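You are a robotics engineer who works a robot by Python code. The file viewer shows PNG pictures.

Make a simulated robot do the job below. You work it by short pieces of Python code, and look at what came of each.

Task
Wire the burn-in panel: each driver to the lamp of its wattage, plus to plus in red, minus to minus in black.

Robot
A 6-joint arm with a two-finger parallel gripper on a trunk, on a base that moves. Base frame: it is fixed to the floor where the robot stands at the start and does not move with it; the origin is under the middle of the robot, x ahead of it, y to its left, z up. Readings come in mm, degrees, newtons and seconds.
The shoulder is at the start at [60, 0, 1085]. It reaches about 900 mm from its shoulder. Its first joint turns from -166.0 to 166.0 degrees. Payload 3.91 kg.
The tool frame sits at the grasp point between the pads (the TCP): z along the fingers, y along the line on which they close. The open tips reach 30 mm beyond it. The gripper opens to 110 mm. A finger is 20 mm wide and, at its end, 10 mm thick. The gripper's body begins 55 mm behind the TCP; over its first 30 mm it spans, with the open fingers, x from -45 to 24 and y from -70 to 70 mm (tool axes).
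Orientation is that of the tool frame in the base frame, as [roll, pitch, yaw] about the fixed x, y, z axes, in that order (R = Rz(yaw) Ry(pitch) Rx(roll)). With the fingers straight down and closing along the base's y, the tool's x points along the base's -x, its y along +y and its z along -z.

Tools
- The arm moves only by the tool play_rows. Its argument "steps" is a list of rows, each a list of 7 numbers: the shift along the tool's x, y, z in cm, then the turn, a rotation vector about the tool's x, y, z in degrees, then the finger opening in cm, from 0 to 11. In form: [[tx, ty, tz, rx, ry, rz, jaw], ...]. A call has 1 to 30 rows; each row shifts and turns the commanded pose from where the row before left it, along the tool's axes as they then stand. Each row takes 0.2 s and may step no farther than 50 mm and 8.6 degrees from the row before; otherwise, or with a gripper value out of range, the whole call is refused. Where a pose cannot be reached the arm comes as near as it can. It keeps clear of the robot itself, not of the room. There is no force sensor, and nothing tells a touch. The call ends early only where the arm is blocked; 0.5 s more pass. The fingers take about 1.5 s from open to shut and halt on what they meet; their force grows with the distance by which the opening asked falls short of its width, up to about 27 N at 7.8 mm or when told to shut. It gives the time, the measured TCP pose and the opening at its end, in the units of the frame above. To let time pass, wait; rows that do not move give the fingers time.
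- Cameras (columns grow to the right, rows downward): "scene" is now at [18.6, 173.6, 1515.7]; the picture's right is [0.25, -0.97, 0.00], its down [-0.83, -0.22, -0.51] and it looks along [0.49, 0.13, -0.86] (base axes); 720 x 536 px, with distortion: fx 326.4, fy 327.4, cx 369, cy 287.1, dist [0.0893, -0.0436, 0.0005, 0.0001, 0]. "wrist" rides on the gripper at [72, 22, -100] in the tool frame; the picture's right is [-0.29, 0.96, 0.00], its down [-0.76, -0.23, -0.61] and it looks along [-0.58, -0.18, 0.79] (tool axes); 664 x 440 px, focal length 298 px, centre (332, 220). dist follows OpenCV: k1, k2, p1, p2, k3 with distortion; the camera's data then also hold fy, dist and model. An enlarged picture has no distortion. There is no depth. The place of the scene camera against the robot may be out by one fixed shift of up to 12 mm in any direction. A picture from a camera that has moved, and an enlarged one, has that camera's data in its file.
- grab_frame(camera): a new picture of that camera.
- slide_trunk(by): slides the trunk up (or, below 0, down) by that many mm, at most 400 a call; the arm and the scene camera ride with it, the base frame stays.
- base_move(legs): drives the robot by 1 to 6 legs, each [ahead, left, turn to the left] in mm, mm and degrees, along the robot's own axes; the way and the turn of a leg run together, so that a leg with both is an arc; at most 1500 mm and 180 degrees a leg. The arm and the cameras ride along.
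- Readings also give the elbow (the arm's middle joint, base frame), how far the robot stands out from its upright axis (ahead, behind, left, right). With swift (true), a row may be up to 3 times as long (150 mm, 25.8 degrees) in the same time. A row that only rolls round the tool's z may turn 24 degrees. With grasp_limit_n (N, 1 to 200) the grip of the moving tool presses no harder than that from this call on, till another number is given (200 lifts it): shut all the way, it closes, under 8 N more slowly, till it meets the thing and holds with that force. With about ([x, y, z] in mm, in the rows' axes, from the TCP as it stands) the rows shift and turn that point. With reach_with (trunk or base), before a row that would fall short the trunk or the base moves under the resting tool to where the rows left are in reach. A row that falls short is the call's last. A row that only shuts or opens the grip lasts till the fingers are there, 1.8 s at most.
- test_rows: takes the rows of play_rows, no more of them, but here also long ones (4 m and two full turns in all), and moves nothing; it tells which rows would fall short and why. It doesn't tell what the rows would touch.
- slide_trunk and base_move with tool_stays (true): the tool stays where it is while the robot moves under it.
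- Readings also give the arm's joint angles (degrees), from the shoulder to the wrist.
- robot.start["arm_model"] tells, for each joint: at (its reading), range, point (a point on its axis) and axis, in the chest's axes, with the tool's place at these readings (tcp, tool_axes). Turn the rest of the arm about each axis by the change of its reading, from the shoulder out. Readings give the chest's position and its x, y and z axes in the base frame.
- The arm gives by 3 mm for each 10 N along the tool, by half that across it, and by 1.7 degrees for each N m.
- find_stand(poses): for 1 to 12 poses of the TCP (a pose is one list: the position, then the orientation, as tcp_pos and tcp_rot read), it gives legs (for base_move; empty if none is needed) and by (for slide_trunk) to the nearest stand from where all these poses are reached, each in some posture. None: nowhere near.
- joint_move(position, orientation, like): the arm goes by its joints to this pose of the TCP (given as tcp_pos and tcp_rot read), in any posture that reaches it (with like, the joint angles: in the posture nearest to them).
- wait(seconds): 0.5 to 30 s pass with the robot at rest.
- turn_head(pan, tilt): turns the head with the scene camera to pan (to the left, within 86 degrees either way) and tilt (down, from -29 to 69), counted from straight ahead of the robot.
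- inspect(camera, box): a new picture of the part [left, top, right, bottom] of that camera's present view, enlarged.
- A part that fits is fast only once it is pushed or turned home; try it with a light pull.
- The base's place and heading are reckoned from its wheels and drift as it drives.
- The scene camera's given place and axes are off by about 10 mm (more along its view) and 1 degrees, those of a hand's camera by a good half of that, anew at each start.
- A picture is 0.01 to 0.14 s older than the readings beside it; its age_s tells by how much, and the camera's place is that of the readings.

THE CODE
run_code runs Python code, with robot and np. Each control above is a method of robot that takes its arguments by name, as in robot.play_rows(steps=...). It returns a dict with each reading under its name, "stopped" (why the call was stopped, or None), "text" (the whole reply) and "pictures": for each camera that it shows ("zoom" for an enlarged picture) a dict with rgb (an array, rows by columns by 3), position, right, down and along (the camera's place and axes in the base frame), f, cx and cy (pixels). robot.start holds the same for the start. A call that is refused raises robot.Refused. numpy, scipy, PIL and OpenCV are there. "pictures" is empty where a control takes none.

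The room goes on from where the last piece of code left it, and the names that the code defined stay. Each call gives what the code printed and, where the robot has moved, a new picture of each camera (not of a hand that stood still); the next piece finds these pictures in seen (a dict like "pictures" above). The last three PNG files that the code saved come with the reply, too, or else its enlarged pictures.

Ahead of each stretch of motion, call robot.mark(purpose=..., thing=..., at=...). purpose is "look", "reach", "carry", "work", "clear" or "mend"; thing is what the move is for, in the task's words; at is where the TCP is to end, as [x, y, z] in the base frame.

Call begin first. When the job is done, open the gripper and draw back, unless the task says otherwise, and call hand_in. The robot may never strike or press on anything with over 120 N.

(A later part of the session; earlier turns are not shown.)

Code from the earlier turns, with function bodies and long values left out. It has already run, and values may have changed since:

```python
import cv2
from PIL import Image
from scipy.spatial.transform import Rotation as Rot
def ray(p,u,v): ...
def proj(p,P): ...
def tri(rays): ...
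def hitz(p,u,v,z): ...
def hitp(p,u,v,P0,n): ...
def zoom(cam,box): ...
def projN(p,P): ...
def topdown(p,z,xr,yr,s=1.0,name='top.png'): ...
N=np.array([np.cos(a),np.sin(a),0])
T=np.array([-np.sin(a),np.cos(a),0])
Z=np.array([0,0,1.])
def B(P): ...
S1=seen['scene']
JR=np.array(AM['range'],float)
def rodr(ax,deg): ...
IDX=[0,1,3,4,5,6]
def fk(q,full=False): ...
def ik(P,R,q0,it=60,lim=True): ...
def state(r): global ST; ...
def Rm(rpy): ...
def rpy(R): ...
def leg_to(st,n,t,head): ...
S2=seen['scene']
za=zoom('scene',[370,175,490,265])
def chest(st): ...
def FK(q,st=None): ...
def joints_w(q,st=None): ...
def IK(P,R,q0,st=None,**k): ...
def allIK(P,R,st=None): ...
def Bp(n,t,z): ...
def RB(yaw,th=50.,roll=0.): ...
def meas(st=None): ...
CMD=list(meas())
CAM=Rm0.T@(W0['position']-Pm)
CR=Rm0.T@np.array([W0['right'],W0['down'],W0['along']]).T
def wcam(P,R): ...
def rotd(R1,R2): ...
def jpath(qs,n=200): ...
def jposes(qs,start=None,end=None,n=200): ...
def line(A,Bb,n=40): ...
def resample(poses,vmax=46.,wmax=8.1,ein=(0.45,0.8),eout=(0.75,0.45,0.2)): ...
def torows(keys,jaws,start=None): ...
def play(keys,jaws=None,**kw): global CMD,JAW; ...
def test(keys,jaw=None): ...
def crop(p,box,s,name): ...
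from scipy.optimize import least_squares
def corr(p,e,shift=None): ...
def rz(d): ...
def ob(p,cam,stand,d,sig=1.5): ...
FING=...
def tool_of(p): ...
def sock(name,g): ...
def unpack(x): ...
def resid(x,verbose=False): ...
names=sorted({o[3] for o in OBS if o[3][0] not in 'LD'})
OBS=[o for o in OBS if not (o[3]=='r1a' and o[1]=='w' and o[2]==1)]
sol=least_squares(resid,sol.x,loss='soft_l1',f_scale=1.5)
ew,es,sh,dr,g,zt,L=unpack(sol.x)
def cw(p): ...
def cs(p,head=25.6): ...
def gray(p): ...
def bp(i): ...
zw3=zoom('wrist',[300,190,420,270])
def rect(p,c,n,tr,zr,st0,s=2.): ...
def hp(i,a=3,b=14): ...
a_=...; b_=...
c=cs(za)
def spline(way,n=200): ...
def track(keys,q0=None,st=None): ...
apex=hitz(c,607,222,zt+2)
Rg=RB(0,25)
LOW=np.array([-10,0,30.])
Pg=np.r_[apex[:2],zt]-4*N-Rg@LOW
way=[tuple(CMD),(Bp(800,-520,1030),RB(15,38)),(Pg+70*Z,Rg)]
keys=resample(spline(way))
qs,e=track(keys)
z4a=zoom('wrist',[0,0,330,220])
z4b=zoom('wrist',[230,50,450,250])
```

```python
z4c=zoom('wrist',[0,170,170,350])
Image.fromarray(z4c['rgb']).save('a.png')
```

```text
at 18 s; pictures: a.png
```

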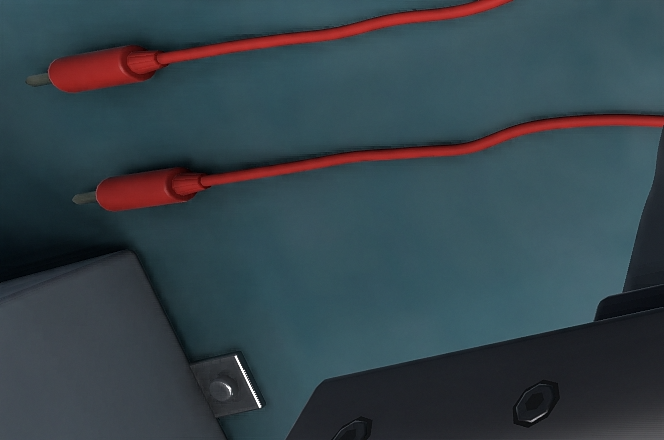

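```python
ob(z4c,'w',1,{'r4b':(25,80),'r4a':(73,199),'r4b_cab':(159,59),'r4a_cab':(203,181),'bolt':(220,390)},1.5)
ob(z4a,'w',1,{'r4b':(22,406),'benchBR':(657,94),'upL':(536,219),'upR':(594,198)},1.5)
ob(za,'s',1,{'upL':(505,141),'upR':(549,141),'r4b_cab':(174,159),'r4a_cab':(169,215),'bolt':(115,326)},1.5)
ob(zw3,'w',1,{'r4b':(99,298),'r4b_cab':(277,379)},2)
FING+=[(z4b,(10,-13.1,30),(260,274)),(z4b,(10,13.1,30),(380,240))]
def refit():
    global sol,names,ew,es,sh,dr,g,zt,L
    old=dict(zip(names,L)); names=sorted({o[3] for o in OBS if o[3][0] not in 'LD'}); L0=[]
    for k in names:
        o=[o for o in OBS if o[3]==k][-1]; L0.append(old[k] if k in old else hitz(o[0],*o[4],800))
    sol=least_squares(resid,np.r_[sol.x[:26],np.ravel(L0)],loss='soft_l1',f_scale=1.5)
    ew,es,sh,dr,g,zt,L=unpack(sol.x); resid(sol.x,True)
    with np.printoptions(precision=2):
        print('ew',ew,'es',es,'sh',sh,'dr',dr,'g',g,'zt',zt,'cost',sol.cost); print(np.sqrt(np.diag(np.linalg.inv(sol.jac.T@sol.jac)))[:26])
refit()
for k,X in zip(names,L): print(k,B(X))
c=cw(z4b)
for uv in [(345,295),(338,262),(335,325),(355,171)]: print(B(hitz(c,*uv,zt+2)),B(hitz(c,*uv,0)))
print('cable width',np.linalg.norm(hitz(c,339.5,295,zt+2)-hitz(c,351,295,zt+2)))
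```

```text
benchBR s 1 [-2.8  0. ]
fing [-0.8 -0.5]
fing [-0.7  0.1]
fing [ 0.3 -0.3]
fing [1.1 1.3]
fing [-1.3  0.6]
fing [ 0.2 -0.2]
fing [ 0.7 -0.3]
fing [-1.3  0.2]
sf [0.  0.8]
sf [0.8 0.3]
ew [-6.08  0.28 -3.16  0.31  0.53  0.55] es [ 4.68  6.29  3.05 -0.98  0.34  0.58] sh [-3.62  5.93  7.25] dr [ 1.71  2.46 -0.36] g [673.69   0.92  -0.18 131.14  40.5  857.1  968.95] zt 796.229328956852 cost 49.14732601069656
[0.46 0.48 0.8  0.12 0.07 0.07 2.52 1.65 0.85 0.1  0.05 0.03 2.29 2.61 2.12 0.8  0.92 0.05 1.21 1.47 0.06 0.35 0.23 1.51 1.29 1.21]
benchBR [ 888.8 -627.7  795.9]
bolt [ 729.5 -354.4  802.2]
k4a [ 265.  -136.1  803.2]
k4b [ 308.4 -135.6  803.2]
k5a [ 273.7 -204.6  803.2]
k5b [ 313.1 -193.1  803.2]
panBR [ 672.4 -342.5  796.4]
panTR [ 676.  -341.3 1064.7]
r1a [ 373.7 -126.2  803.2]
r1b [ 413.7 -142.9  803.2]
r2a [ 405.7 -256.7  803.2]
r2b [ 439.  -282.2  803.4]
r3a [ 506.4 -478.   803.4]
r3b [ 525.5 -439.7  803.1]
r4a [ 812.  -337.   804.3]
r4a_cab [ 805.8 -387.8  803.2]
r4a_rear [ 808.1 -379.5  803.2]
r4b [ 855.1 -338.7  802.8]
r4b_cab [ 848.6 -392.3  803.2]
r4b_rear [ 849.9 -384.1  803.3]
upL [ 862.4 -574.7  798.2]
upR [ 862.7 -597.6  798.2]
[ 795.8 -614.9  798.2] [ 724.  -542.4    0. ]
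[ 807.  -615.5  798.2] [ 775.7 -545.4    0. ]
[ 786.8 -608.9  798.2] [ 682.8 -514.8    0. ]
[ 833.4 -628.5  798.2] [ 897.6 -605.3    0. ]
cable width 3.874923791251663
at 18 s; pictures: none, as the robot has not moved
```

```python
Pg=Bp(797.5,-615,zt-0.3)-Rg@LOW
keys=resample(line(CMD,(Pg,Rg)),vmax=35)
r=play(keys,2.0)
r=play([tuple(CMD)],0.0)
z5=zoom('wrist',[270,110,400,230])
```

```text
t 19.5 tcp [ 792.9 -615.4  832.2] err [-0.9 -0.4  4.9] rot 0.35 grip 20.3 q [15.4, 82.3, 0.0, 28.1, 9.5, 45.7, 158.4] chest z 1085.6
t 20.3 tcp [ 792.5 -615.4  832.2] err [-1.4 -0.4  4.9] rot 0.35 grip 2.7 q [15.4, 82.2, 0.0, 28.4, 9.6, 45.5, 158.3] chest z 1085.4
at 20 s; pictures: scene, wrist, 055_zoom.png
```

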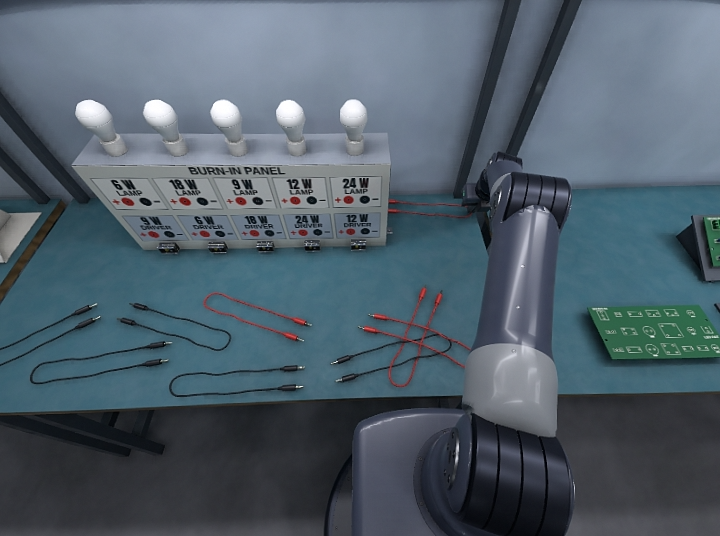

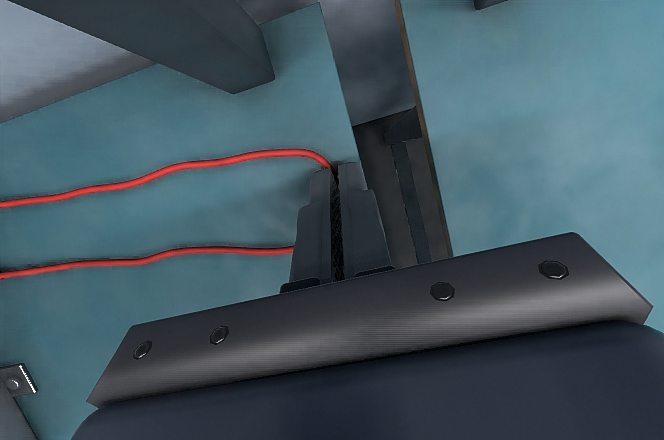

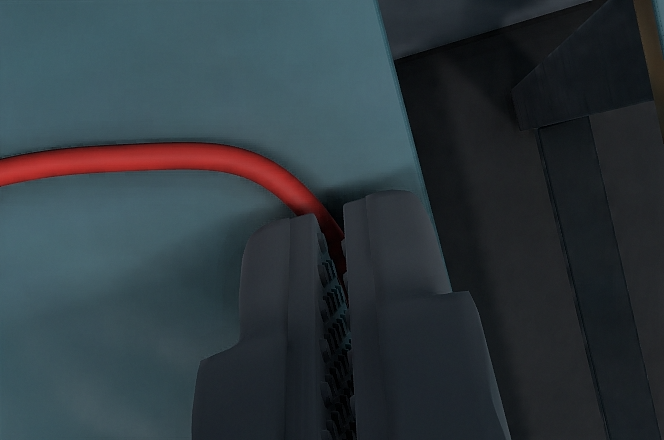

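```python
ZT=800.3
P1=Bp(615,-610,ZT+6)-Rg@LOW
robot.mark(purpose='carry',thing='red lead out from the panel\'s right rear',at=[float(v) for v in P1])
way=[tuple(CMD),(Bp(770,-616,ZT+18)-Rg@LOW,Rg),(Bp(680,-614,ZT+18)-Rg@LOW,Rg),(P1,Rg)]
keys=resample(spline(way),vmax=30); print(track(keys)[0][-1])
r=play(keys,0.0)
za2=zoom('scene',[370,185,490,275])
```

```text
[ 20.8  58.7   0.   81.3  29.1  18.9 132.2]
t 22.5 tcp [ 610.4 -610.1  836.3] err [-1.  -0.1 -1.4] rot 0.28 grip 2.3 q [20.9, 58.5, 0.0, 81.6, 29.5, 18.7, 131.9] chest z 1085.4
at 23 s; pictures: scene, wrist, 058_zoom.png
```

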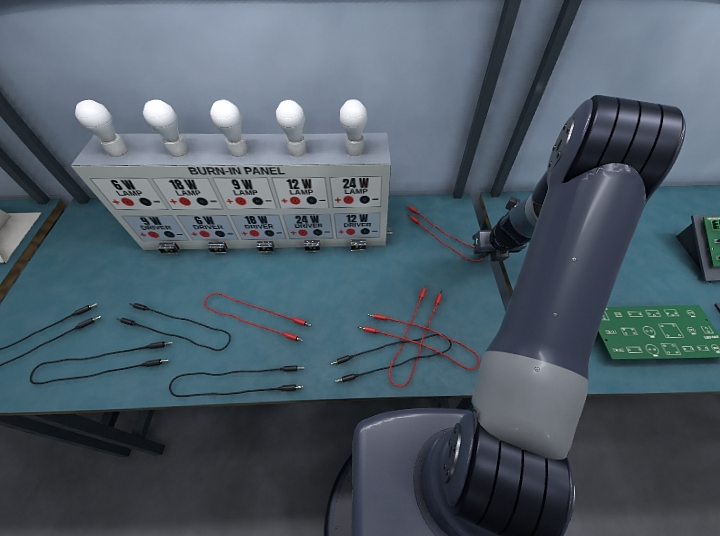

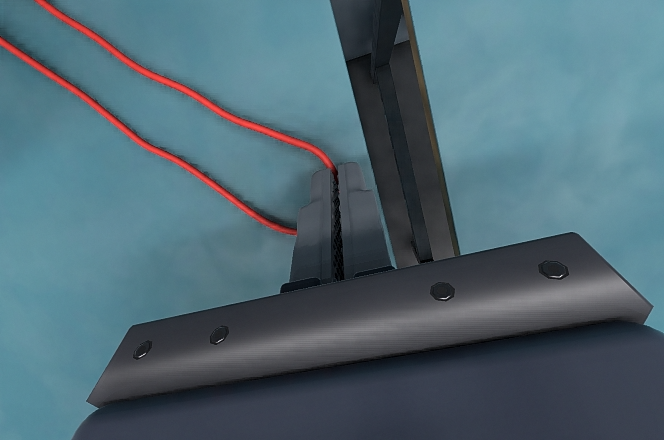

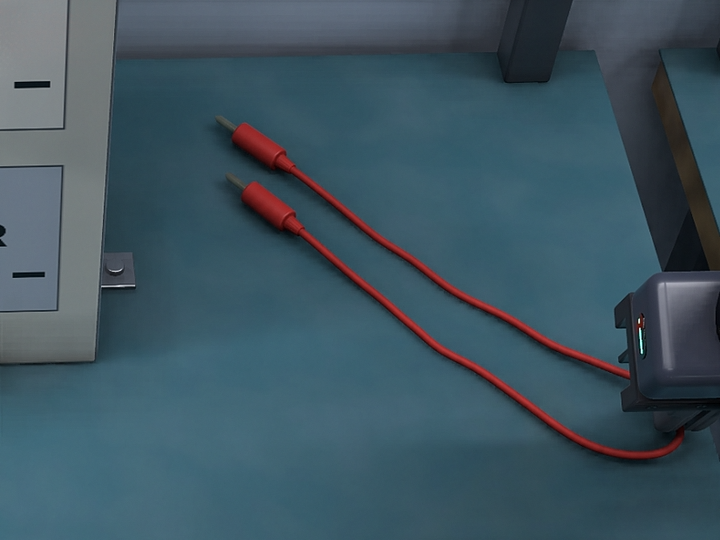

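```python
TH=50.
def plug_from(c,tip,cab,z=None):
    z=ZF+7 if z is None else z
    a_=hitz(c,*tip,z); b_=hitz(c,*cab,z); d=(a_-b_); Ln=np.linalg.norm(d); d/=Ln
    yaw=np.degrees(np.arctan2(d@T,d@N)); mid=(a_+b_)/2
    print('plug tip',B(a_),'yaw %.1f len %.1f'%(yaw,Ln)); return mid+d*27.5,yaw
def grasp_pose(tip,yaw,gap=0.8,back=36.,th=None):
    R=RB(yaw,th or TH); d=np.cos(np.radians(yaw))*N+np.sin(np.radians(yaw))*T
    return np.r_[(tip-back*d)[:2],ZT+gap]-R@LOW,R
def tip_nom(th=None,back=36.,gap=0.8):
    t=np.radians(th or TH); return LOW+back*np.array([np.cos(t),0,np.sin(t)])+(7-gap)*np.array([np.sin(t),0,-np.cos(t)])
ZF=zt
c=cs(za2); pa=plug_from(c,(227,176),(301,231)); pb=plug_from(c,(217,118),(294,169))
print(tip_nom())
for p_ in (pa,pb):
    G=grasp_pose(*p_); print(B(G[0]),allIK(*G))
for s_ in ['D5-','D5+','D4-','D4+','D3-','D3+','L5-','L5+','L4-','L4+']:
    R=RB(0); P=sock(s_,g)-R@tip_nom(); print(s_,B(sock(s_,g)),allIK(P,R))
for nm,tp,yw in [('r2a',(405.7,-256.7),72),('r2b',(439,-282),72),('r3a',(506,-478),-27),('r3b',(525,-440),-27),('k5a',(274,-205),106),('k5b',(313,-193),106),('k4a',(265,-136),-90),('k4b',(308,-136),-90),('r1a',(374,-126),-114)]:
    G=grasp_pose(Bp(*tp,803),yw); print(nm,allIK(*G))
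```

```text
plug tip [ 790.5 -416.3  803.2] yaw 39.6 len 52.6
plug tip [ 834.  -415.3  803.2] yaw 42.5 len 53.6
[17.9  0.  53.6]
[ 750.9 -449.1  828. ] [array([  11.1,   74.9,    0. ,   57.6, -104.3,  -38.4, -111.2]), array([11.1, 74.9,  0. , 57.6, 75.7, 38.4, 68.8])]
[ 795.7 -450.3  828. ] [array([  10.8,   81.6,    0. ,   41.2, -115.5,  -43.6,  -98.5]), array([10.8, 81.6,  0. , 41.2, 64.5, 43.6, 81.5])]
D5- [ 672.8 -281.6  857.1] [array([ -21.6,   55.1,    0. ,   95.9, -139.6,   24.5,  -24.3]), array([-21.6,  55.1,   0. ,  95.9,  40.4, -24.5, 155.8])]
D5+ [ 672.9 -241.1  857.1] [array([ -26.6,   56.2,    0. ,   92.6, -128.1,   24.8,  -32.2]), array([-26.6,  56.2,   0. ,  92.6,  51.9, -24.8, 147.9])]
D4- [ 673.2 -150.5  857.1] [array([ -36.4,   59.8,    0. ,   82.7, -103.3,   27.1,  -50.7]), array([-36.4,  59.8,   0. ,  82.7,  76.7, -27.1, 129.3])]
D4+ [ 673.3 -110.   857.1] [array([-40.1,  62. ,   0. ,  77. , -93.3,  28.9, -58.8]), array([-40.2,  62. ,   0. ,  77. ,  86.7, -29. , 121.2])]
D3- [673.6 -19.3 857.1] [array([-47.3,  68.4,   0. ,  61.3, -74.3,  35.1, -75.1]), array([-47.3,  68.4,   0. ,  61.3, 105.7, -35.1, 104.8])]
D3+ [673.7  21.2 857.1] [array([-50. ,  72.2,   0. ,  52.5, -67.3,  38.8, -81.9]), array([-50. ,  72.2,   0. ,  52.5, 112.7, -38.8,  98.1])]
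L5- [ 672.8 -281.6  969. ] [array([ -21.6,   39.4,    0. ,   97. , -105.9,   16.2,  -60. ]), array([-21.6,  39.4,   0. ,  97. ,  74.1, -16.3, 120. ])]
L5+ [ 672.9 -241.1  969. ] [array([-26.6,  41.1,   0. ,  93.7, -95.3,  19.4, -67.3]), array([-26.6,  41.1,   0. ,  93.7,  84.7, -19.4, 112.7])]
L4- [ 673.2 -150.5  969. ] [array([-36.4,  46. ,   0. ,  83.7, -78.1,  26.9, -78.9]), array([-36.4,  46. ,   0. ,  83.7, 101.9, -27. , 101.1])]
L4+ [ 673.3 -110.   969. ] [array([-40.2,  48.9,   0. ,  78.1, -72.1,  30.5, -83. ]), array([-40.2,  48.9,   0. ,  78.1, 107.9, -30.5,  97. ])]
r2a [array([  4.8,  59.5,   0. , 120.1, 101.8,  49.9,   0.5])]
r2b [array([   8.9,   59.3,    0. ,  114. ,  -87.7,  -49.4, -171.2]), array([  8.9,  59.3,   0. , 114. ,  92.4,  49.4,   8.8])]
r3a [array([ -11.5,   59.9,    0. ,  123.2, -144.1,   52.5,    2.3])]
r3b [array([ -18.4,   59.3,    0. ,  118.7, -134.4,   48.6,   -1.9])]
k5a [array([ -5.9,  59.7,   0. , 121.7,  79.9,  49.7,  -1.8])]
k5b [array([ -7.5,  59.2,   0. , 115. ,  75.9,  51.1,   7.2])]
k4a [array([-70. ,  71.4,   0. ,  66.6, -16. ,  90. , -13.9]), array([-70. ,  71.4,   0. ,  66.6, 164. , -90. , 166.1])]
k4b [array([-65.9,  73.1,   0. ,  62.2, -19.1,  91.7, -17.4]), array([-65.9,  73.1,   0. ,  62.2, 160.9, -91.8, 162.6])]
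r1a [array([-52.9,  82.7,   0. ,  38.9, -11.3, 107.2, -12.6])]
at 23 s; pictures: none, as the robot has not moved
```

```python
G=grasp_pose(*pa)
robot.mark(purpose='reach',thing='red lead, first plug',at=[float(v) for v in G[0]])
r=play([tuple(CMD)],2.0)
way=[tuple(CMD),(CMD[0]+40*Z+5*T,RB(4,28)),(G[0]+45*Z-10*G[1][:,2],G[1])]
keys=resample(spline(way)); qs,e=track(keys); print(qs[::2],e.max())
r=play(keys,2.5)
W5=robot.grab_frame(camera='wrist')['pictures']['wrist']; z5a=zoom('wrist',[240,30,440,200]); z5b=zoom('wrist',[0,0,240,240])
```

```text
t 23.4 tcp [ 610.  -610.1  836.5] err [-1.4 -0.1 -1.2] rot 0.14 grip 20.4 q [20.9, 58.4, 0.0, 81.6, 29.3, 18.7, 132.0] chest z 1085.3
[[ 21.1  56.    0.   82.5  31.4  20.  128.6]
 [ 22.1  54.4   0.   84.1  56.5  24.2  95.1]
 [ 18.6  59.3   0.   77.4  69.9  32.2  76. ]
 [ 13.6  65.5   0.   66.4  72.2  37.9  72.6]
 [ 11.7  68.1   0.   61.5  72.   39.7  73. ]] 0.03873282469951676
t 25.7 tcp [ 744.9 -454.9  878.7] err [-0.1 -1.  -0.8] rot 0.25 grip 25.4 q [11.9, 67.9, 0.0, 61.7, 71.8, 39.8, 72.9] chest z 1085.4
at 26 s; pictures: scene, wrist, 063_zoom.png, 064_zoom.png
```

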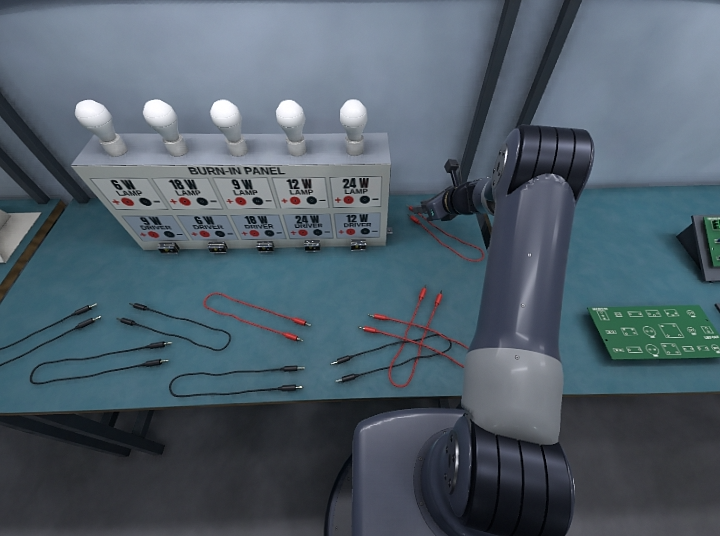

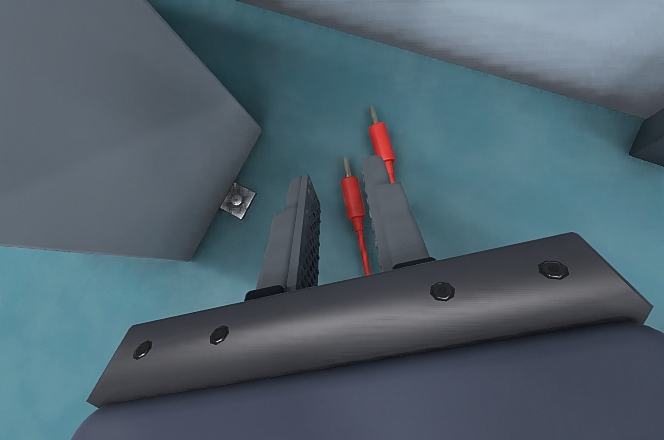

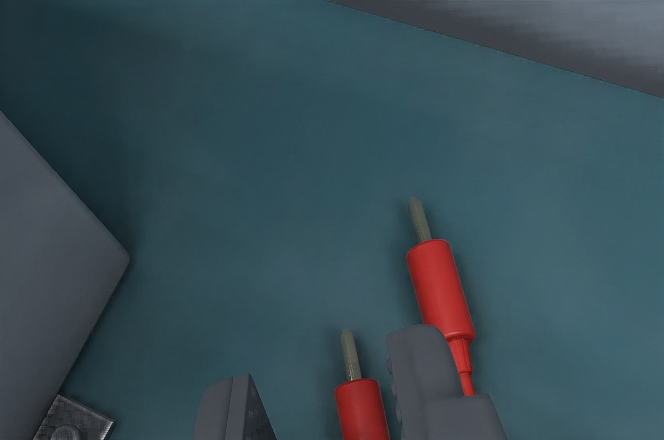

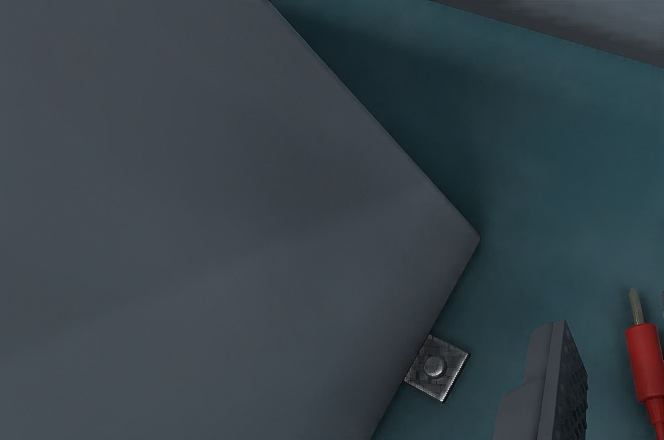

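```python
z5c=zoom('wrist',[280,140,430,245]); z5d=zoom('wrist',[150,110,300,280])
```

```text
at 26 s; pictures: 066_zoom.png, 067_zoom.png
```

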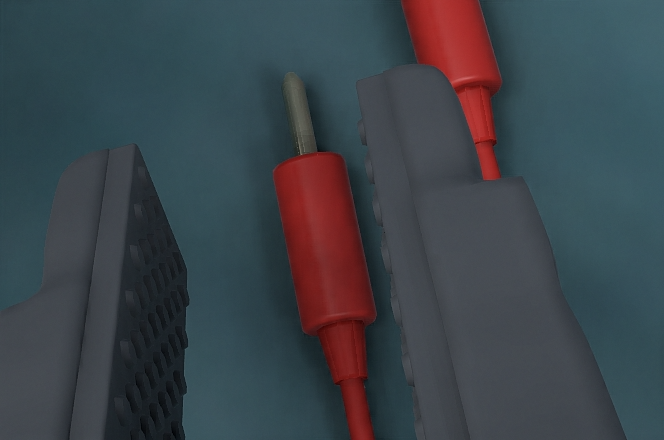

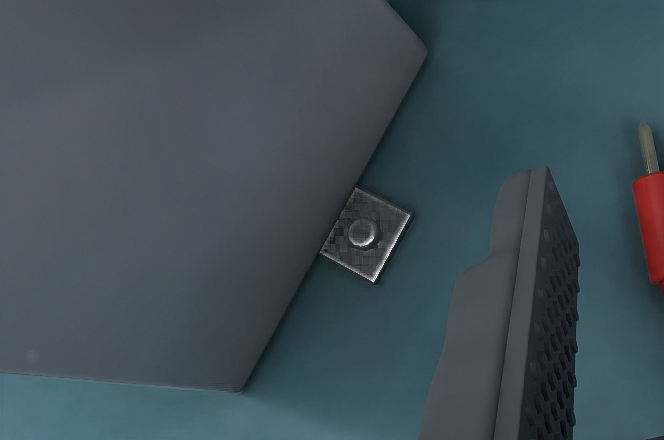

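```python
ob(z5c,'w',1,{'r4a2':(290,72),'r4a2_cab':(351,380)},2.5); ob(z5a,'w',1,{'r4b2':(413,197),'r4b2_cab':(464,372)},2)
ob(z5d,'w',1,{'bolt':(362,232),'panBR':(243,391)},2)
ob(za2,'s',1,{'r4a2':(227,176),'r4a2_cab':(301,231),'r4b2':(217,118),'r4b2_cab':(294,169)},1.5)
FING+=[(z5c,(10,-12.7,30),(135,144)),(z5c,(-10,-12.7,30),(186,267)),(z5c,(10,12.7,30),(357,82))]
FING=[(p,(f[0],f[1]+0.8*np.sign(f[1]),f[2]),uv) for p,f,uv in FING]
refit()
for k,X in zip(names,L):
    if k[:2] in('r4','bo','pa'): print(k,B(X))
ZF=zt
c=cw(z5c); plug_from(c,(290,72),(351,380)); print('body width',np.linalg.norm(hitz(c,288,248,zt+7)-hitz(c,361,237,zt+7)))
```

```text
D3- w 0 [ 2.1 -0.7]
benchBR s 1 [-2.6 -0. ]
fing [-0.6 -0.7]
fing [-0.5 -0.4]
fing [-0.3 -0.3]
fing [0.4 1.1]
fing [-0.5  0.2]
fing [ 0.1 -0.4]
fing [-0.  -0.3]
fing [-0.4 -0.2]
fing [ 0.  -0.4]
fing [0.3 0.9]
fing [-0.4 -0.4]
sf [-0.5  0.9]
sf [0.7 0.9]
ew [-6.23  0.72 -4.91  0.3   0.57  0.53] es [ 4.77  6.51  2.91 -0.91  0.33  0.57] sh [-4.87  5.9   8.46] dr [ 1.67  3.13 -0.36] g [672.47   0.87  -0.16 131.06  40.47 859.54 971.22] zt 798.4508081632443 cost 50.0786258238278
[0.35 0.42 0.64 0.11 0.06 0.07 2.49 1.68 0.84 0.1  0.05 0.03 2.28 2.58 2.02 0.78 0.87 0.05 1.12 1.33 0.06 0.34 0.23 1.37 1.15 1.05]
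bolt [ 729.2 -354.3  803.8]
panBR [ 670.9 -342.   799.1]
panTR [ 674.8 -341.2 1067. ]
r4a [ 811.6 -338.1  806.6]
r4a2 [ 791.7 -416.1  805.2]
r4a2_cab [ 749.1 -449.7  805.5]
r4a_cab [ 805.6 -388.1  805.2]
r4a_rear [ 807.5 -379.3  805.5]
r4b [ 854.5 -339.8  805.1]
r4b2 [ 834.4 -415.5  805.2]
r4b2_cab [ 793.6 -451.2  805.5]
r4b_cab [ 848.2 -392.9  805.3]
r4b_rear [ 849.2 -384.5  805.5]
plug tip [ 791.9 -416.1  805.5] yaw 38.1 len 54.4
body width 12.213871539463412
at 26 s; pictures: none, as the robot has not moved
```

```python
pa=plug_from(c,(290,72),(351,380)); G=grasp_pose(*pa,gap=0.6)
r=play(resample(line(CMD,G),vmax=25),2.5)
r=play([tuple(CMD)],0.0)
print('corner z',(meas()[0]+meas()[1]@LOW)[2])
HB=[260,85,400,215]
zh0=zoom('wrist',HB); stg=ST
```

```text
plug tip [ 791.9 -416.1  805.5] yaw 38.1 len 54.4
t 27.1 tcp [ 750.6 -447.7  829. ] err [-0.2  0.6  1.2] rot 0.29 grip 25.4 q [10.9, 74.2, 0.0, 59.1, 77.5, 36.9, 67.8] chest z 1084.5
t 27.6 tcp [ 751.  -447.7  829.1] err [0.3 0.6 1.3] rot 0.23 grip 11.0 q [10.9, 74.2, 0.0, 59.0, 77.2, 37.0, 68.1] chest z 1084.4
corner z 802.0983385745759
at 28 s; pictures: scene, wrist, 070_zoom.png
```

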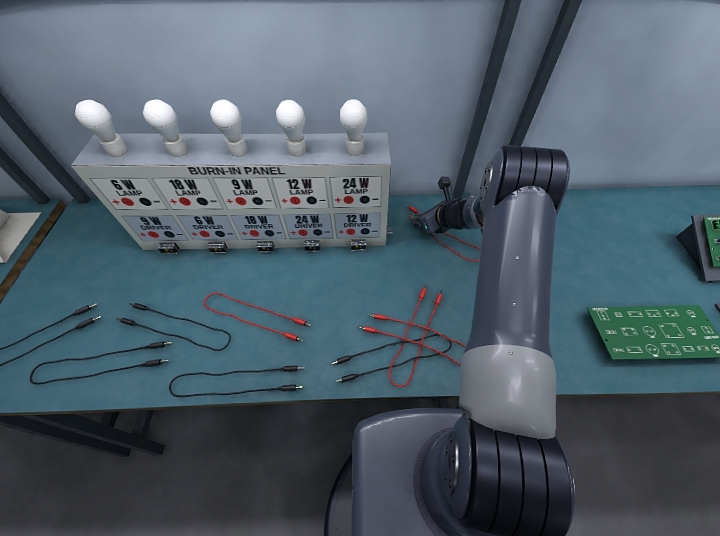

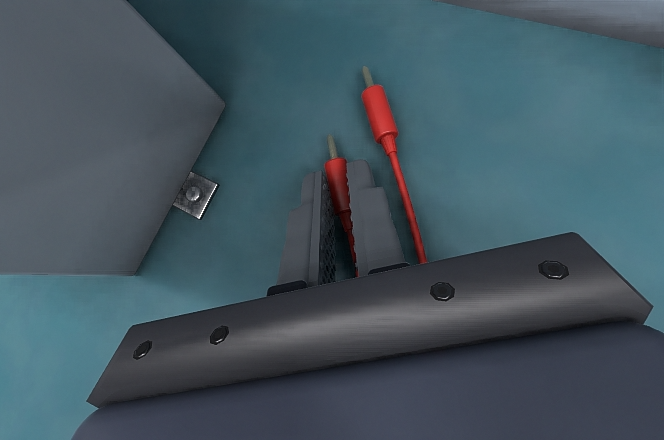

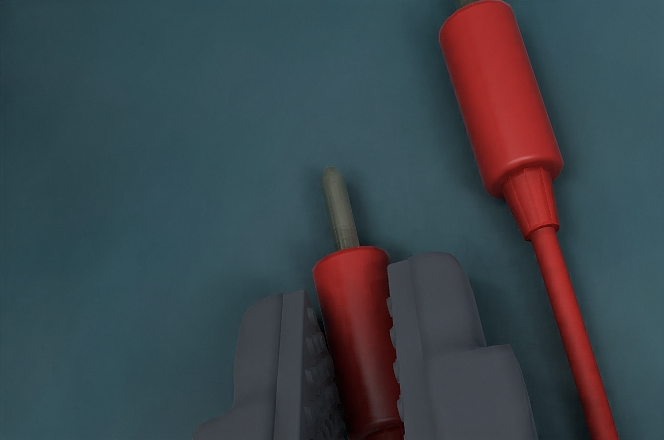

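```python
def tcam(p):
    # corrected wrist picture, expressed in the tool frame
    q=dict(p); q['position']=CAM.copy(); q['right'],q['down'],q['along']=CR.T; return corr(q,ew)
def in_tool(p,uv,h=None,st=None):
    P,R=tool_of(p); X=hitz(cw(p),*uv,h); return R.T@(X-P)
for h in (804.5,806.5):
    a_=in_tool(zh0,(330,167),h); b_=in_tool(zh0,(351,262),h); print(h,a_,b_,np.linalg.norm(a_-b_))
print('y=0:',hitp(tcam(zh0),330,167,np.zeros(3),np.array([0,1.,0])))
TIP=in_tool(zh0,(330,167),805.5); print(TIP,tip_nom())
d_=np.array([np.cos(np.radians(50)),0,np.sin(np.radians(50))]); print('tip beyond fwd corner',(TIP-np.array([10,0,30]))@d_)
def ins_pose(s_,off,tip=None,R=None):
    R=RB(g[2]) if R is None else R
    return s_-off*(rz(g[2])@N)-R@(TIP if tip is None else tip),R
def carry_keys(goal,qgoal_seed,lift=45.,via=[],back=45.):
    q0=np.array(ST['joint angles'])
    Lp=(CMD[0]+lift*Z,CMD[1]); qL,_=IK(*Lp,q0)
    qg,e=IK(*goal,qgoal_seed); assert e<0.5,e
    Ap=(goal[0]-back*N+12*Z,goal[1]); qA,_=IK(*Ap,qg)
    q0,_=IK(*CMD,q0)
    qs=[q0,qL]+list(via)+[qA,qg]
    return resample(jposes(qs,CMD,goal,300)),qs
def clear(keys,tip=None):
    # bench-frame places of pin tip, finger corner, camera, body corners along the path
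    for p,R in keys:
        pts=[p+R@np.array(v) for v in [TIP if tip is None else tip,CAM,(24,-70,-55),(-24,-70,-55),(24,70,-55),(-24,70,-55),(-45,0,-85)]]
        b=np.array([B(x) for x in pts]); print('tip',b[0],'cam',b[1],'body max n %.0f  t %.0f..%.0f min z %.0f'%(b[2:,0].max(),b[2:,1].min(),b[2:,1].max(),b[2:,2].min()))
goal=ins_pose(sock('D5+',g),45)
vq,_=IK(Bp(600,-440,900),RB(25),[0,55,0,100,75,10,80]); print(vq)
keys,qs=carry_keys(goal,[-26,56,0,92,52,-25,148],via=[vq]); print(np.array(qs)); clear(keys); print(test(keys))
```

```text
804.5 [17.   0.1 55.1] [ 6.   0.  42.1] 16.954359765606018
806.5 [17.8  0.3 52.9] [ 7.   0.3 40.1] 16.723897004680765
y=0: [16.7  0.  55.8]
[17.4  0.2 54. ] [17.9  0.  53.6]
tip beyond fwd corner 23.122349547377134
[ 10.5  49.9   0.  101.6 117.3  30.9  33.5]
[[ 10.9  74.3   0.   58.9  77.4  37.1  68.1]
 [ 10.9  68.8   0.   61.2  73.3  37.9  73.2]
 [ 10.5  49.9   0.  101.6 117.3  30.9  33.5]
 [-33.1  48.7   0.  109.   48.9 -32.9 158.1]
 [-29.6  52.8   0.  101.2  48.7 -29.4 154.6]]
tip [ 793.2 -416.2  826.3] cam [ 742.4 -484.6  966.3] body max n 774  t -539..-410 min z 865
tip [ 789.7 -415.3  861.5] cam [ 737.8 -483.7 1001.2] body max n 770  t -538..-409 min z 899
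tip [ 761.8 -407.4  894.1] cam [ 703.5 -478.4 1030. ] body max n 737  t -530..-400 min z 927
tip [ 721.2 -404.7  902.1] cam [ 655.7 -474.6 1035.2] body max n 688  t -525..-392 min z 931
tip [ 679.6 -410.6  893.8] cam [ 611.  -473.4 1028.8] body max n 639  t -525..-388 min z 925
tip [ 641.4 -418.2  872.2] cam [ 579.5 -471.5 1014.4] body max n 600  t -527..-387 min z 913
tip [ 615.3 -405.   845.5] cam [ 571.4 -454.1  995.6] body max n 583  t -511..-369 min z 898
tip [ 590.4 -389.   822.6] cam [ 564.  -432.2  978.6] body max n 565  t -491..-347 min z 886
tip [ 567.5 -375.4  804.5] cam [ 554.9 -407.9  964.7] body max n 546  t -469..-324 min z 880
tip [ 553.3 -363.6  796.6] cam [ 544.3 -380.7  959.5] body max n 529  t -444..-298 min z 876
tip [ 555.1 -346.9  804.6] cam [ 534.2 -351.2  967.2] body max n 517  t -415..-270 min z 874
tip [ 565.3 -321.6  822.5] cam [ 524.6 -322.7  981.4] body max n 511  t -384..-240 min z 879
tip [ 574.9 -289.8  843.3] cam [ 514.3 -296.1  995.5] body max n 508  t -353..-211 min z 890
tip [ 580.8 -254.2  864.3] cam [ 503.2 -271.4 1007.8] body max n 505  t -321..-181 min z 905
tip [ 599.1 -240.   867. ] cam [ 516.6 -262.2 1007. ] body max n 520  t -310..-170 min z 905
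tip [ 618.3 -240.3  861.8] cam [ 535.8 -262.5 1001.9] body max n 539  t -310..-170 min z 900
tip [ 626.8 -240.9  859.5] cam [ 544.4 -263.   999.6] body max n 548  t -310..-170 min z 898
every row is in reach
at 28 s; pictures: scene, wrist
```

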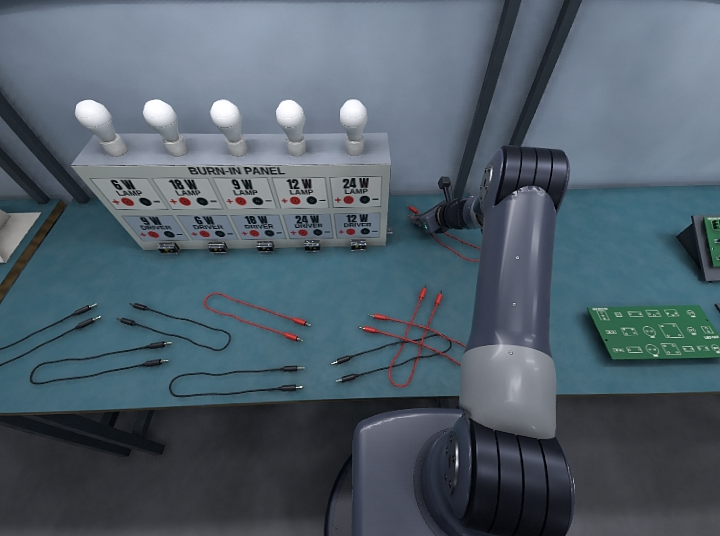

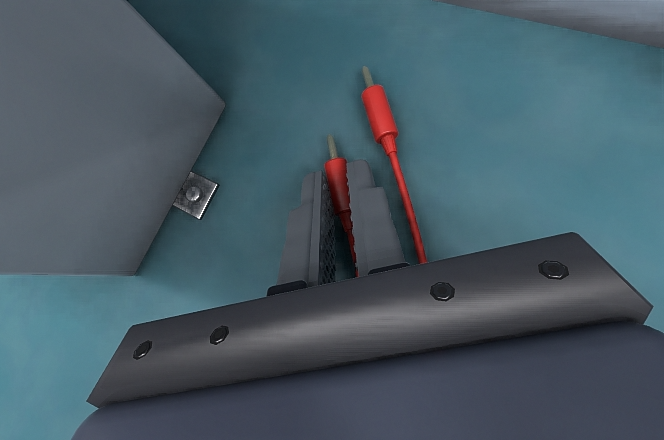

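```python
from scipy.interpolate import PchipInterpolator
def ik3(X,w,q,tip):
    q=np.array(q,float); q[4:]=w; c,C=chest(ST); Xc=C.T@(X-c)
    for k in range(30):
        p,r,pts,axs=fk(q,True); x=p+r@tip; e=Xc-x
        if np.linalg.norm(e)<0.02: break
        J=np.array([np.cross(axs[i],x-pts[i]) for i in (0,1,3)]).T
        q[[0,1,3]]+=np.clip(np.degrees(J.T@np.linalg.solve(J@J.T+25*np.eye(3),e)),-15,15)
    return q,np.linalg.norm(e)
def plan(goal,seed,pts,tip=None,i0=1,i1=-2,start=None,q0=None,n=160):
    """pts: bench-frame waypoints of the tool point 'tip' between start and goal. Up to waypoint i0 and from i1 on the hand keeps its orientation."""
    tip=TIP if tip is None else np.array(tip,float); start=start or CMD
    W=np.array([B(start[0]+start[1]@tip)]+[np.array(p,float) for p in pts]+[B(goal[0]+goal[1]@tip)])
    d=np.r_[0,np.cumsum(np.maximum(np.linalg.norm(np.diff(W,axis=0),axis=1),0.1))]; f=PchipInterpolator(d,W)
    q,_=IK(*start,ST['joint angles'] if q0 is None else q0)
    qa,_=IK(Bp(*W[i0])-start[1]@tip,start[1],q); qg,e=IK(*goal,seed); assert e<0.5,('goal',e,qg)
    qb,e=IK(Bp(*W[i1])-goal[1]@tip,goal[1],qg); assert e<0.5,('approach',e,qb)
    out=[];qs=[];bad=0
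    for u in np.unique(np.r_[np.linspace(0,d[-1],n),np.linspace(d[i0],d[i1],n)]):
        X=Bp(*f(u))
        if u<=d[i0]: R=start[1]; q,e=IK(X-R@tip,R,q)
        elif u>=d[i1]: R=goal[1]; q,e=IK(X-R@tip,R,q if u>d[i1] and np.abs(q-qb).max()<40 else qb)
        else:
            s_=(u-d[i0])/(d[i1]-d[i0]); q,e=ik3(X,qa[4:]+(qb[4:]-qa[4:])*s_,q,tip); R=FK(q)[1]
        bad=max(bad,e); out.append((X-R@tip,R)); qs.append(q.copy())
    qs=np.array(qs); print('q from',qs[0],'to',qs[-1],'ik err %.1f'%bad,'limit margin %.1f'%min((qs[:,IDX]-JR[IDX,0]).min(),(JR[IDX,1]-qs[:,IDX]).min()))
    return out,qs
GP=np.array([(24,-70,-55),(-24,-70,-55),(24,70,-55),(-24,70,-55),(-45,-25,-85),(-45,25,-85),(-45,0,-125),(10,-27,30),(-10,-27,30),(10,27,30),(-10,27,30),(84,8,-91),(84,36,-91),(98,10,-112),(98,40,-112),(-45,0,-205),(45,0,-205),(0,45,-205),(0,-45,-205)],float)
def pdist(b):
    n0=g[0]; t0=g[1]
    dn=np.maximum(np.maximum(n0-b[:,0],b[:,0]-n0-120),0); dt=np.maximum(np.abs(b[:,1]-t0)-342,0); dz=np.maximum(b[:,2]-1170,0)
    return np.sqrt(dn**2+dt**2+dz**2)
def clear(keys,tip=None,every=1):
    for i,(p,R) in enumerate(keys):
        if i%every and i<len(keys)-1: continue
        b=np.array([B(x) for x in p+GP@R.T]); tp=B(p+R@(TIP if tip is None else np.array(tip)))
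        print('tip',tp.round(),'tilt %.0f'%np.degrees(np.arccos(-R[2,2])),'hand: over bench %.0f, from panel %.0f'%(b[:,2].min()-ZT,pdist(b).min()))
goal=ins_pose(sock('D5+',g),45)
poses,qs=plan(goal,[-26,56,0,92,52,-25,148],[(790,-418,835),(700,-420,885),(612,-360,895),(598,-262,872)])
keys=resample(poses); clear(keys); print(test(keys))
```

```text
q from [10.9 74.3  0.  58.9 77.4 37.1 68.1] to [-29.6  52.8   0.  101.2  48.7 -29.4 154.6] ik err 0.0 limit margin 12.5
tip [ 791. -418.  827.] tilt 50 hand: over bench 21, from panel 69
tip [ 782. -419.  848.] tilt 47 hand: over bench 44, from panel 62
tip [ 755. -419.  866.] tilt 43 hand: over bench 64, from panel 50
tip [ 719. -420.  880.] tilt 40 hand: over bench 80, from panel 52
tip [ 683. -417.  888.] tilt 37 hand: over bench 90, from panel 56
tip [ 645. -398.  892.] tilt 37 hand: over bench 94, from panel 60
tip [ 616. -368.  895.] tilt 38 hand: over bench 95, from panel 79
tip [ 604. -327.  891.] tilt 42 hand: over bench 88, from panel 90
tip [ 599. -284.  880.] tilt 47 hand: over bench 75, from panel 96
tip [ 602. -254.  868.] tilt 50 hand: over bench 63, from panel 93
tip [ 619. -244.  862.] tilt 50 hand: over bench 56, from panel 77
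tip [ 627. -241.  860.] tilt 50 hand: over bench 54, from panel 69
every row is in reach
at 28 s; pictures: scene, wrist
```

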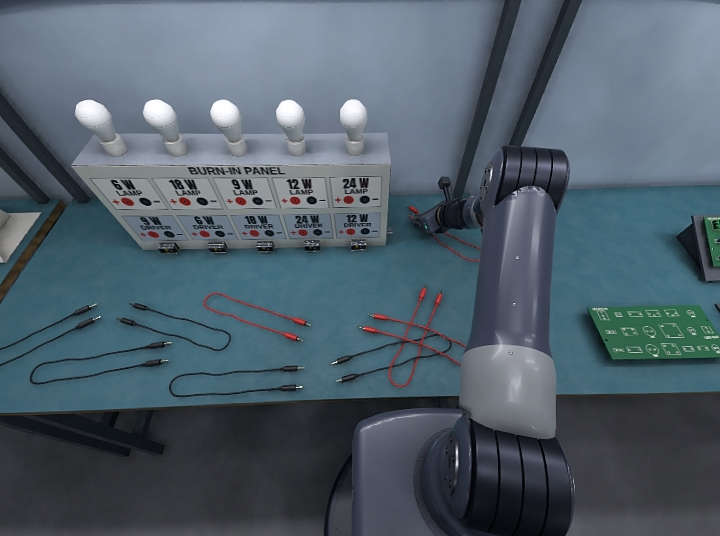

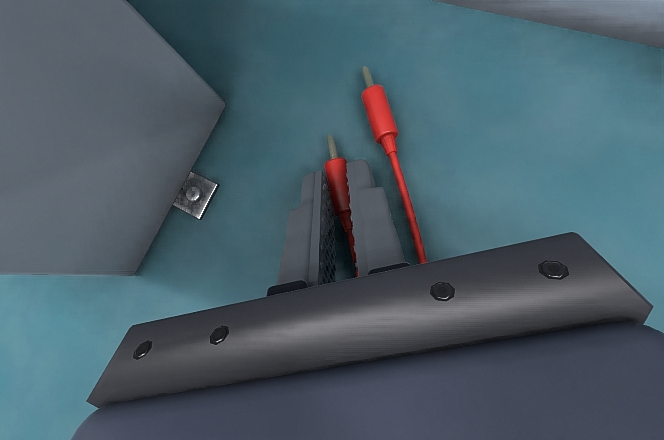

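```python
robot.mark(purpose='carry',thing='red plug to the 12 W driver plus',at=[float(v) for v in ins_pose(sock('D5+',g),-17)[0]])
keys=resample(poses,vmax=38,wmax=7)
r=play(keys,0.0)
W6=robot.grab_frame(camera='wrist')['pictures']['wrist']; z6a=zoom('wrist',[0,0,330,200]); z6b=zoom('wrist',[250,0,500,200]); zh1=zoom('wrist',HB)
```

```text
t 31.7 tcp [ 573.2 -240.7  879.6] err [-1.1 -0.1 -1.4] rot 0.14 grip 10.9 q [-29.5, 52.9, 0.0, 101.3, 48.4, -29.3, 154.7] chest z 1084.4
at 32 s; pictures: scene, wrist, 078_zoom.png, 079_zoom.png, 080_zoom.png
```

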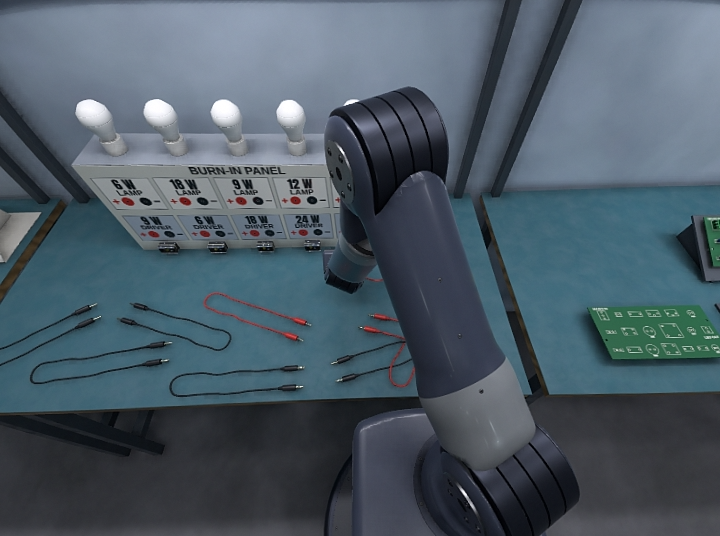

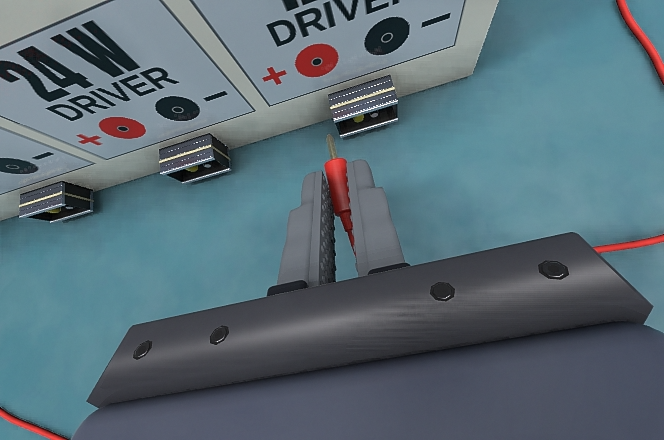

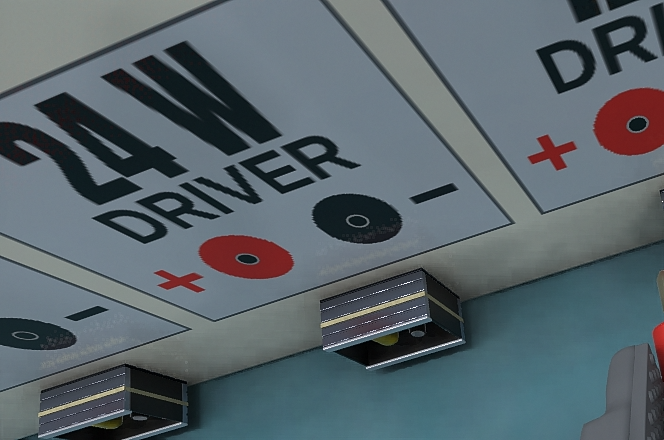

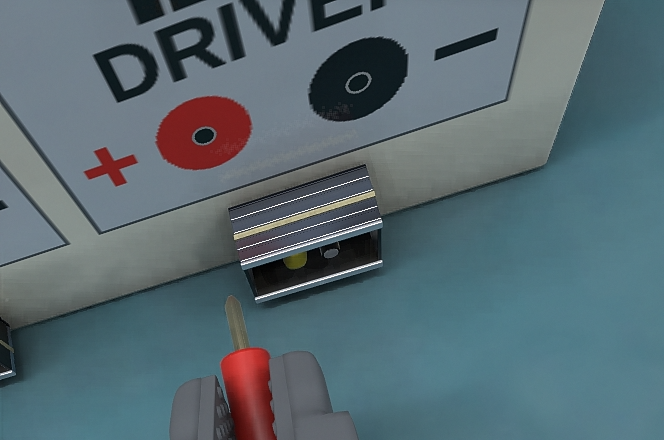

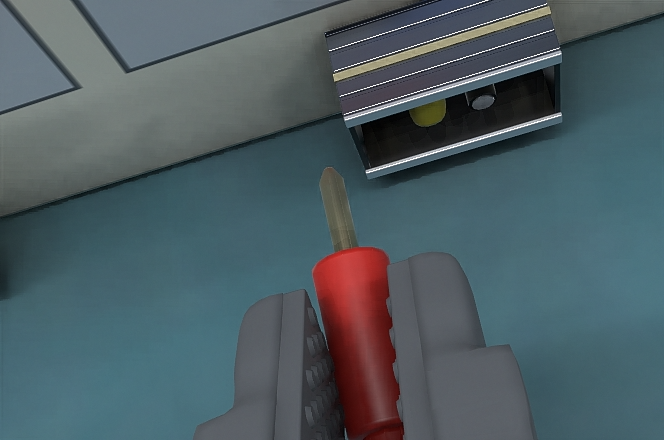

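```python
def find_sock(name,gg=None,pic=None,rad=9.,show=None):
    gg=g if gg is None else gg; X=sock(name,gg)
    if pic is None:
        u=proj(cw(WNOW),X)
        if not(12<u[0]<652 and 10<u[1]<430): return None
        l=int(np.clip(u[0]-55,0,664-110)); t=int(np.clip(u[1]-37,0,440-74)); pic=zoom('wrist',[l,t,l+110,t+74])
    c=cw(pic); Tt=rz(gg[2])@T; s=0.1; k=np.arange(-rad-5,rad+5+1e-6,s)
    A_,B_=np.meshgrid(k,k); Xs=X-A_[...,None]*Tt-B_[...,None]*Z
    uv=projN(c,Xs).astype(np.float32); im=cv2.remap(pic['rgb'],uv[...,0],uv[...,1],cv2.INTER_CUBIC,borderMode=1)
    gch=im[...,1].astype(np.float32)
    kk=np.arange(-5,5+1e-6,s); rr=np.hypot(*np.meshgrid(kk,kk)); tm=np.exp(-((rr-2.65)/0.4)**2).astype(np.float32)
    m=cv2.matchTemplate(gch,tm,cv2.TM_CCOEFF_NORMED); _,v,_,(j,i)=cv2.minMaxLoc(m)
    Xf=X-(j*s-rad)*Tt-(i*s-rad)*Z
    if show is not None:
        im=np.ascontiguousarray(im); cv2.circle(im,(j+50,i+50),1,(255,255,0),-1); cv2.circle(im,(j+50,i+50),36,(0,255,0),1); show.append(im)
    return pic,proj(c,Xf),v,(-(j*s-rad),-(i*s-rad))
WNOW=W6; show=[]; found={}
for nm in ['D5-','D5+','D4-','D4+','D3-']:
    f=find_sock(nm,show=show); found[nm]=f; print(nm,f[1:])
Image.fromarray(np.hstack(show)).save('a.png')
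for nm,f in found.items(): ob(f[0],'w',1,{nm:f[1]},2.0)
ob(z6b,'w',1,{'panBR':(547,165)},2)
refit()
```

```text
D5- (array([349.7, 224.1]), 0.7333484888076782, (-1.5, -0.9000000000000004))
D5+ (array([343.1, 224.4]), 0.7275809645652771, (-0.9000000000000004, -0.8000000000000007))
D4- (array([336.2, 231.1]), 0.7413419485092163, (0.7999999999999989, -0.9000000000000004))
D4+ (array([331.8, 230.5]), 0.7413299083709717, (1.1999999999999993, -0.9000000000000004))
D3- (array([ 75.1, 230.7]), 0.7431731224060059, (2.5, -0.9000000000000004))
panBR s 0 [-2.2  0.5]
L1+ s 0 [-2.1 -0.4]
D3- w 0 [ 2.6 -0.8]
benchBR s 1 [-2.3 -0. ]
fing [-0.6 -0.5]
fing [-0.6 -0.2]
fing [-0.2 -0.3]
fing [0.5 1.1]
fing [-0.5  0.3]
fing [ 0.3 -0.4]
fing [ 0.1 -0.3]
fing [-0.4 -0.1]
fing [ 0.1 -0.3]
fing [0.3 1. ]
fing [-0.3 -0.3]
sf [-0.8  0.3]
sf [0.5 0.9]
ew [-6.33  0.64 -5.29  0.27  0.59  0.47] es [ 6.07  6.75  2.1  -0.74  0.25  0.51] sh [-5.97  4.97  5.65] dr [ 1.22  4.67 -0.35] g [669.87  -0.83  -0.08 130.66  40.32 861.52 972.6 ] zt 799.3203662133375 cost 54.697831671683886
[0.31 0.39 0.62 0.07 0.04 0.05 2.33 1.76 0.74 0.08 0.04 0.03 1.91 2.33 1.72 0.63 0.66 0.04 0.51 0.58 0.05 0.24 0.17 0.68 0.65 0.71]
at 32 s; pictures: a.png
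```

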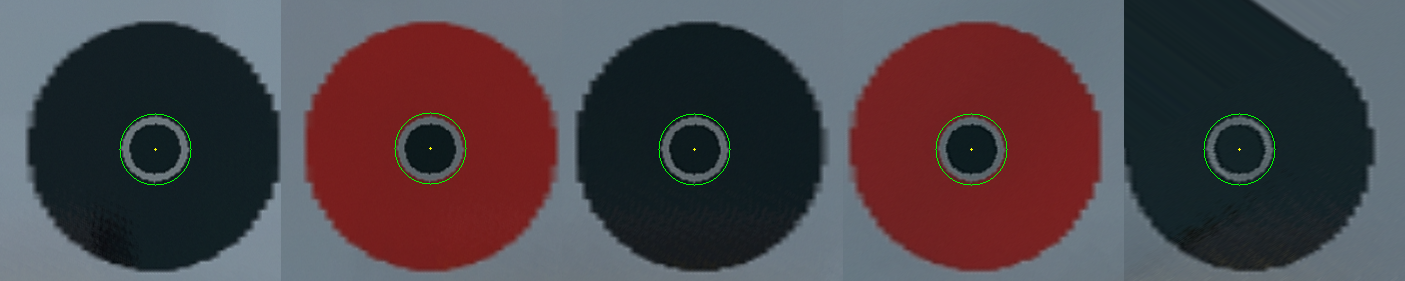

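```python
TIP=np.array([17.2,0.15,54.5])
goal=ins_pose(sock('D5+',g),6)
r=play(resample(line(CMD,goal),vmax=25),0.0)
WNOW=robot.grab_frame(camera='wrist')['pictures']['wrist']; show=[]; found={}
for nm in ['D5-','D5+','D4-','D4+','D3-']:
    f=find_sock(nm,show=show)
    if f: found[nm]=f; print(nm,f[1:])
zh=zoom('wrist',HB)
Image.fromarray(np.hstack(show)).save('a.png'); Image.fromarray(zh['rgb']).save('b.png')
P_,R_=meas(); print('tip - socket',B(P_+R_@TIP-sock('D5+',g)))
```

```text
t 33.0 tcp [ 610.8 -243.1  883.8] err [ 0.1 -1.3  0.4] rot 0.32 grip 10.9 q [-26.9, 54.5, 0.0, 94.9, 51.7, -25.3, 148.5] chest z 1084.4
D5- (array([347.7, 236.9]), 0.7620778679847717, (-0.9000000000000004, -3.0))
D5+ (array([347.7, 239.7]), 0.7614253759384155, (-0.5, -3.1000000000000014))
D4- (array([350.2, 236.2]), 0.7512618899345398, (0.9000000000000004, -3.200000000000001))
D4+ (array([351.7, 232.6]), 0.7536231875419617, (1.2999999999999998, -3.200000000000001))
tip - socket [-6.  -1.5  0.2]
at 33 s; pictures: scene, wrist, a.png, b.png
```

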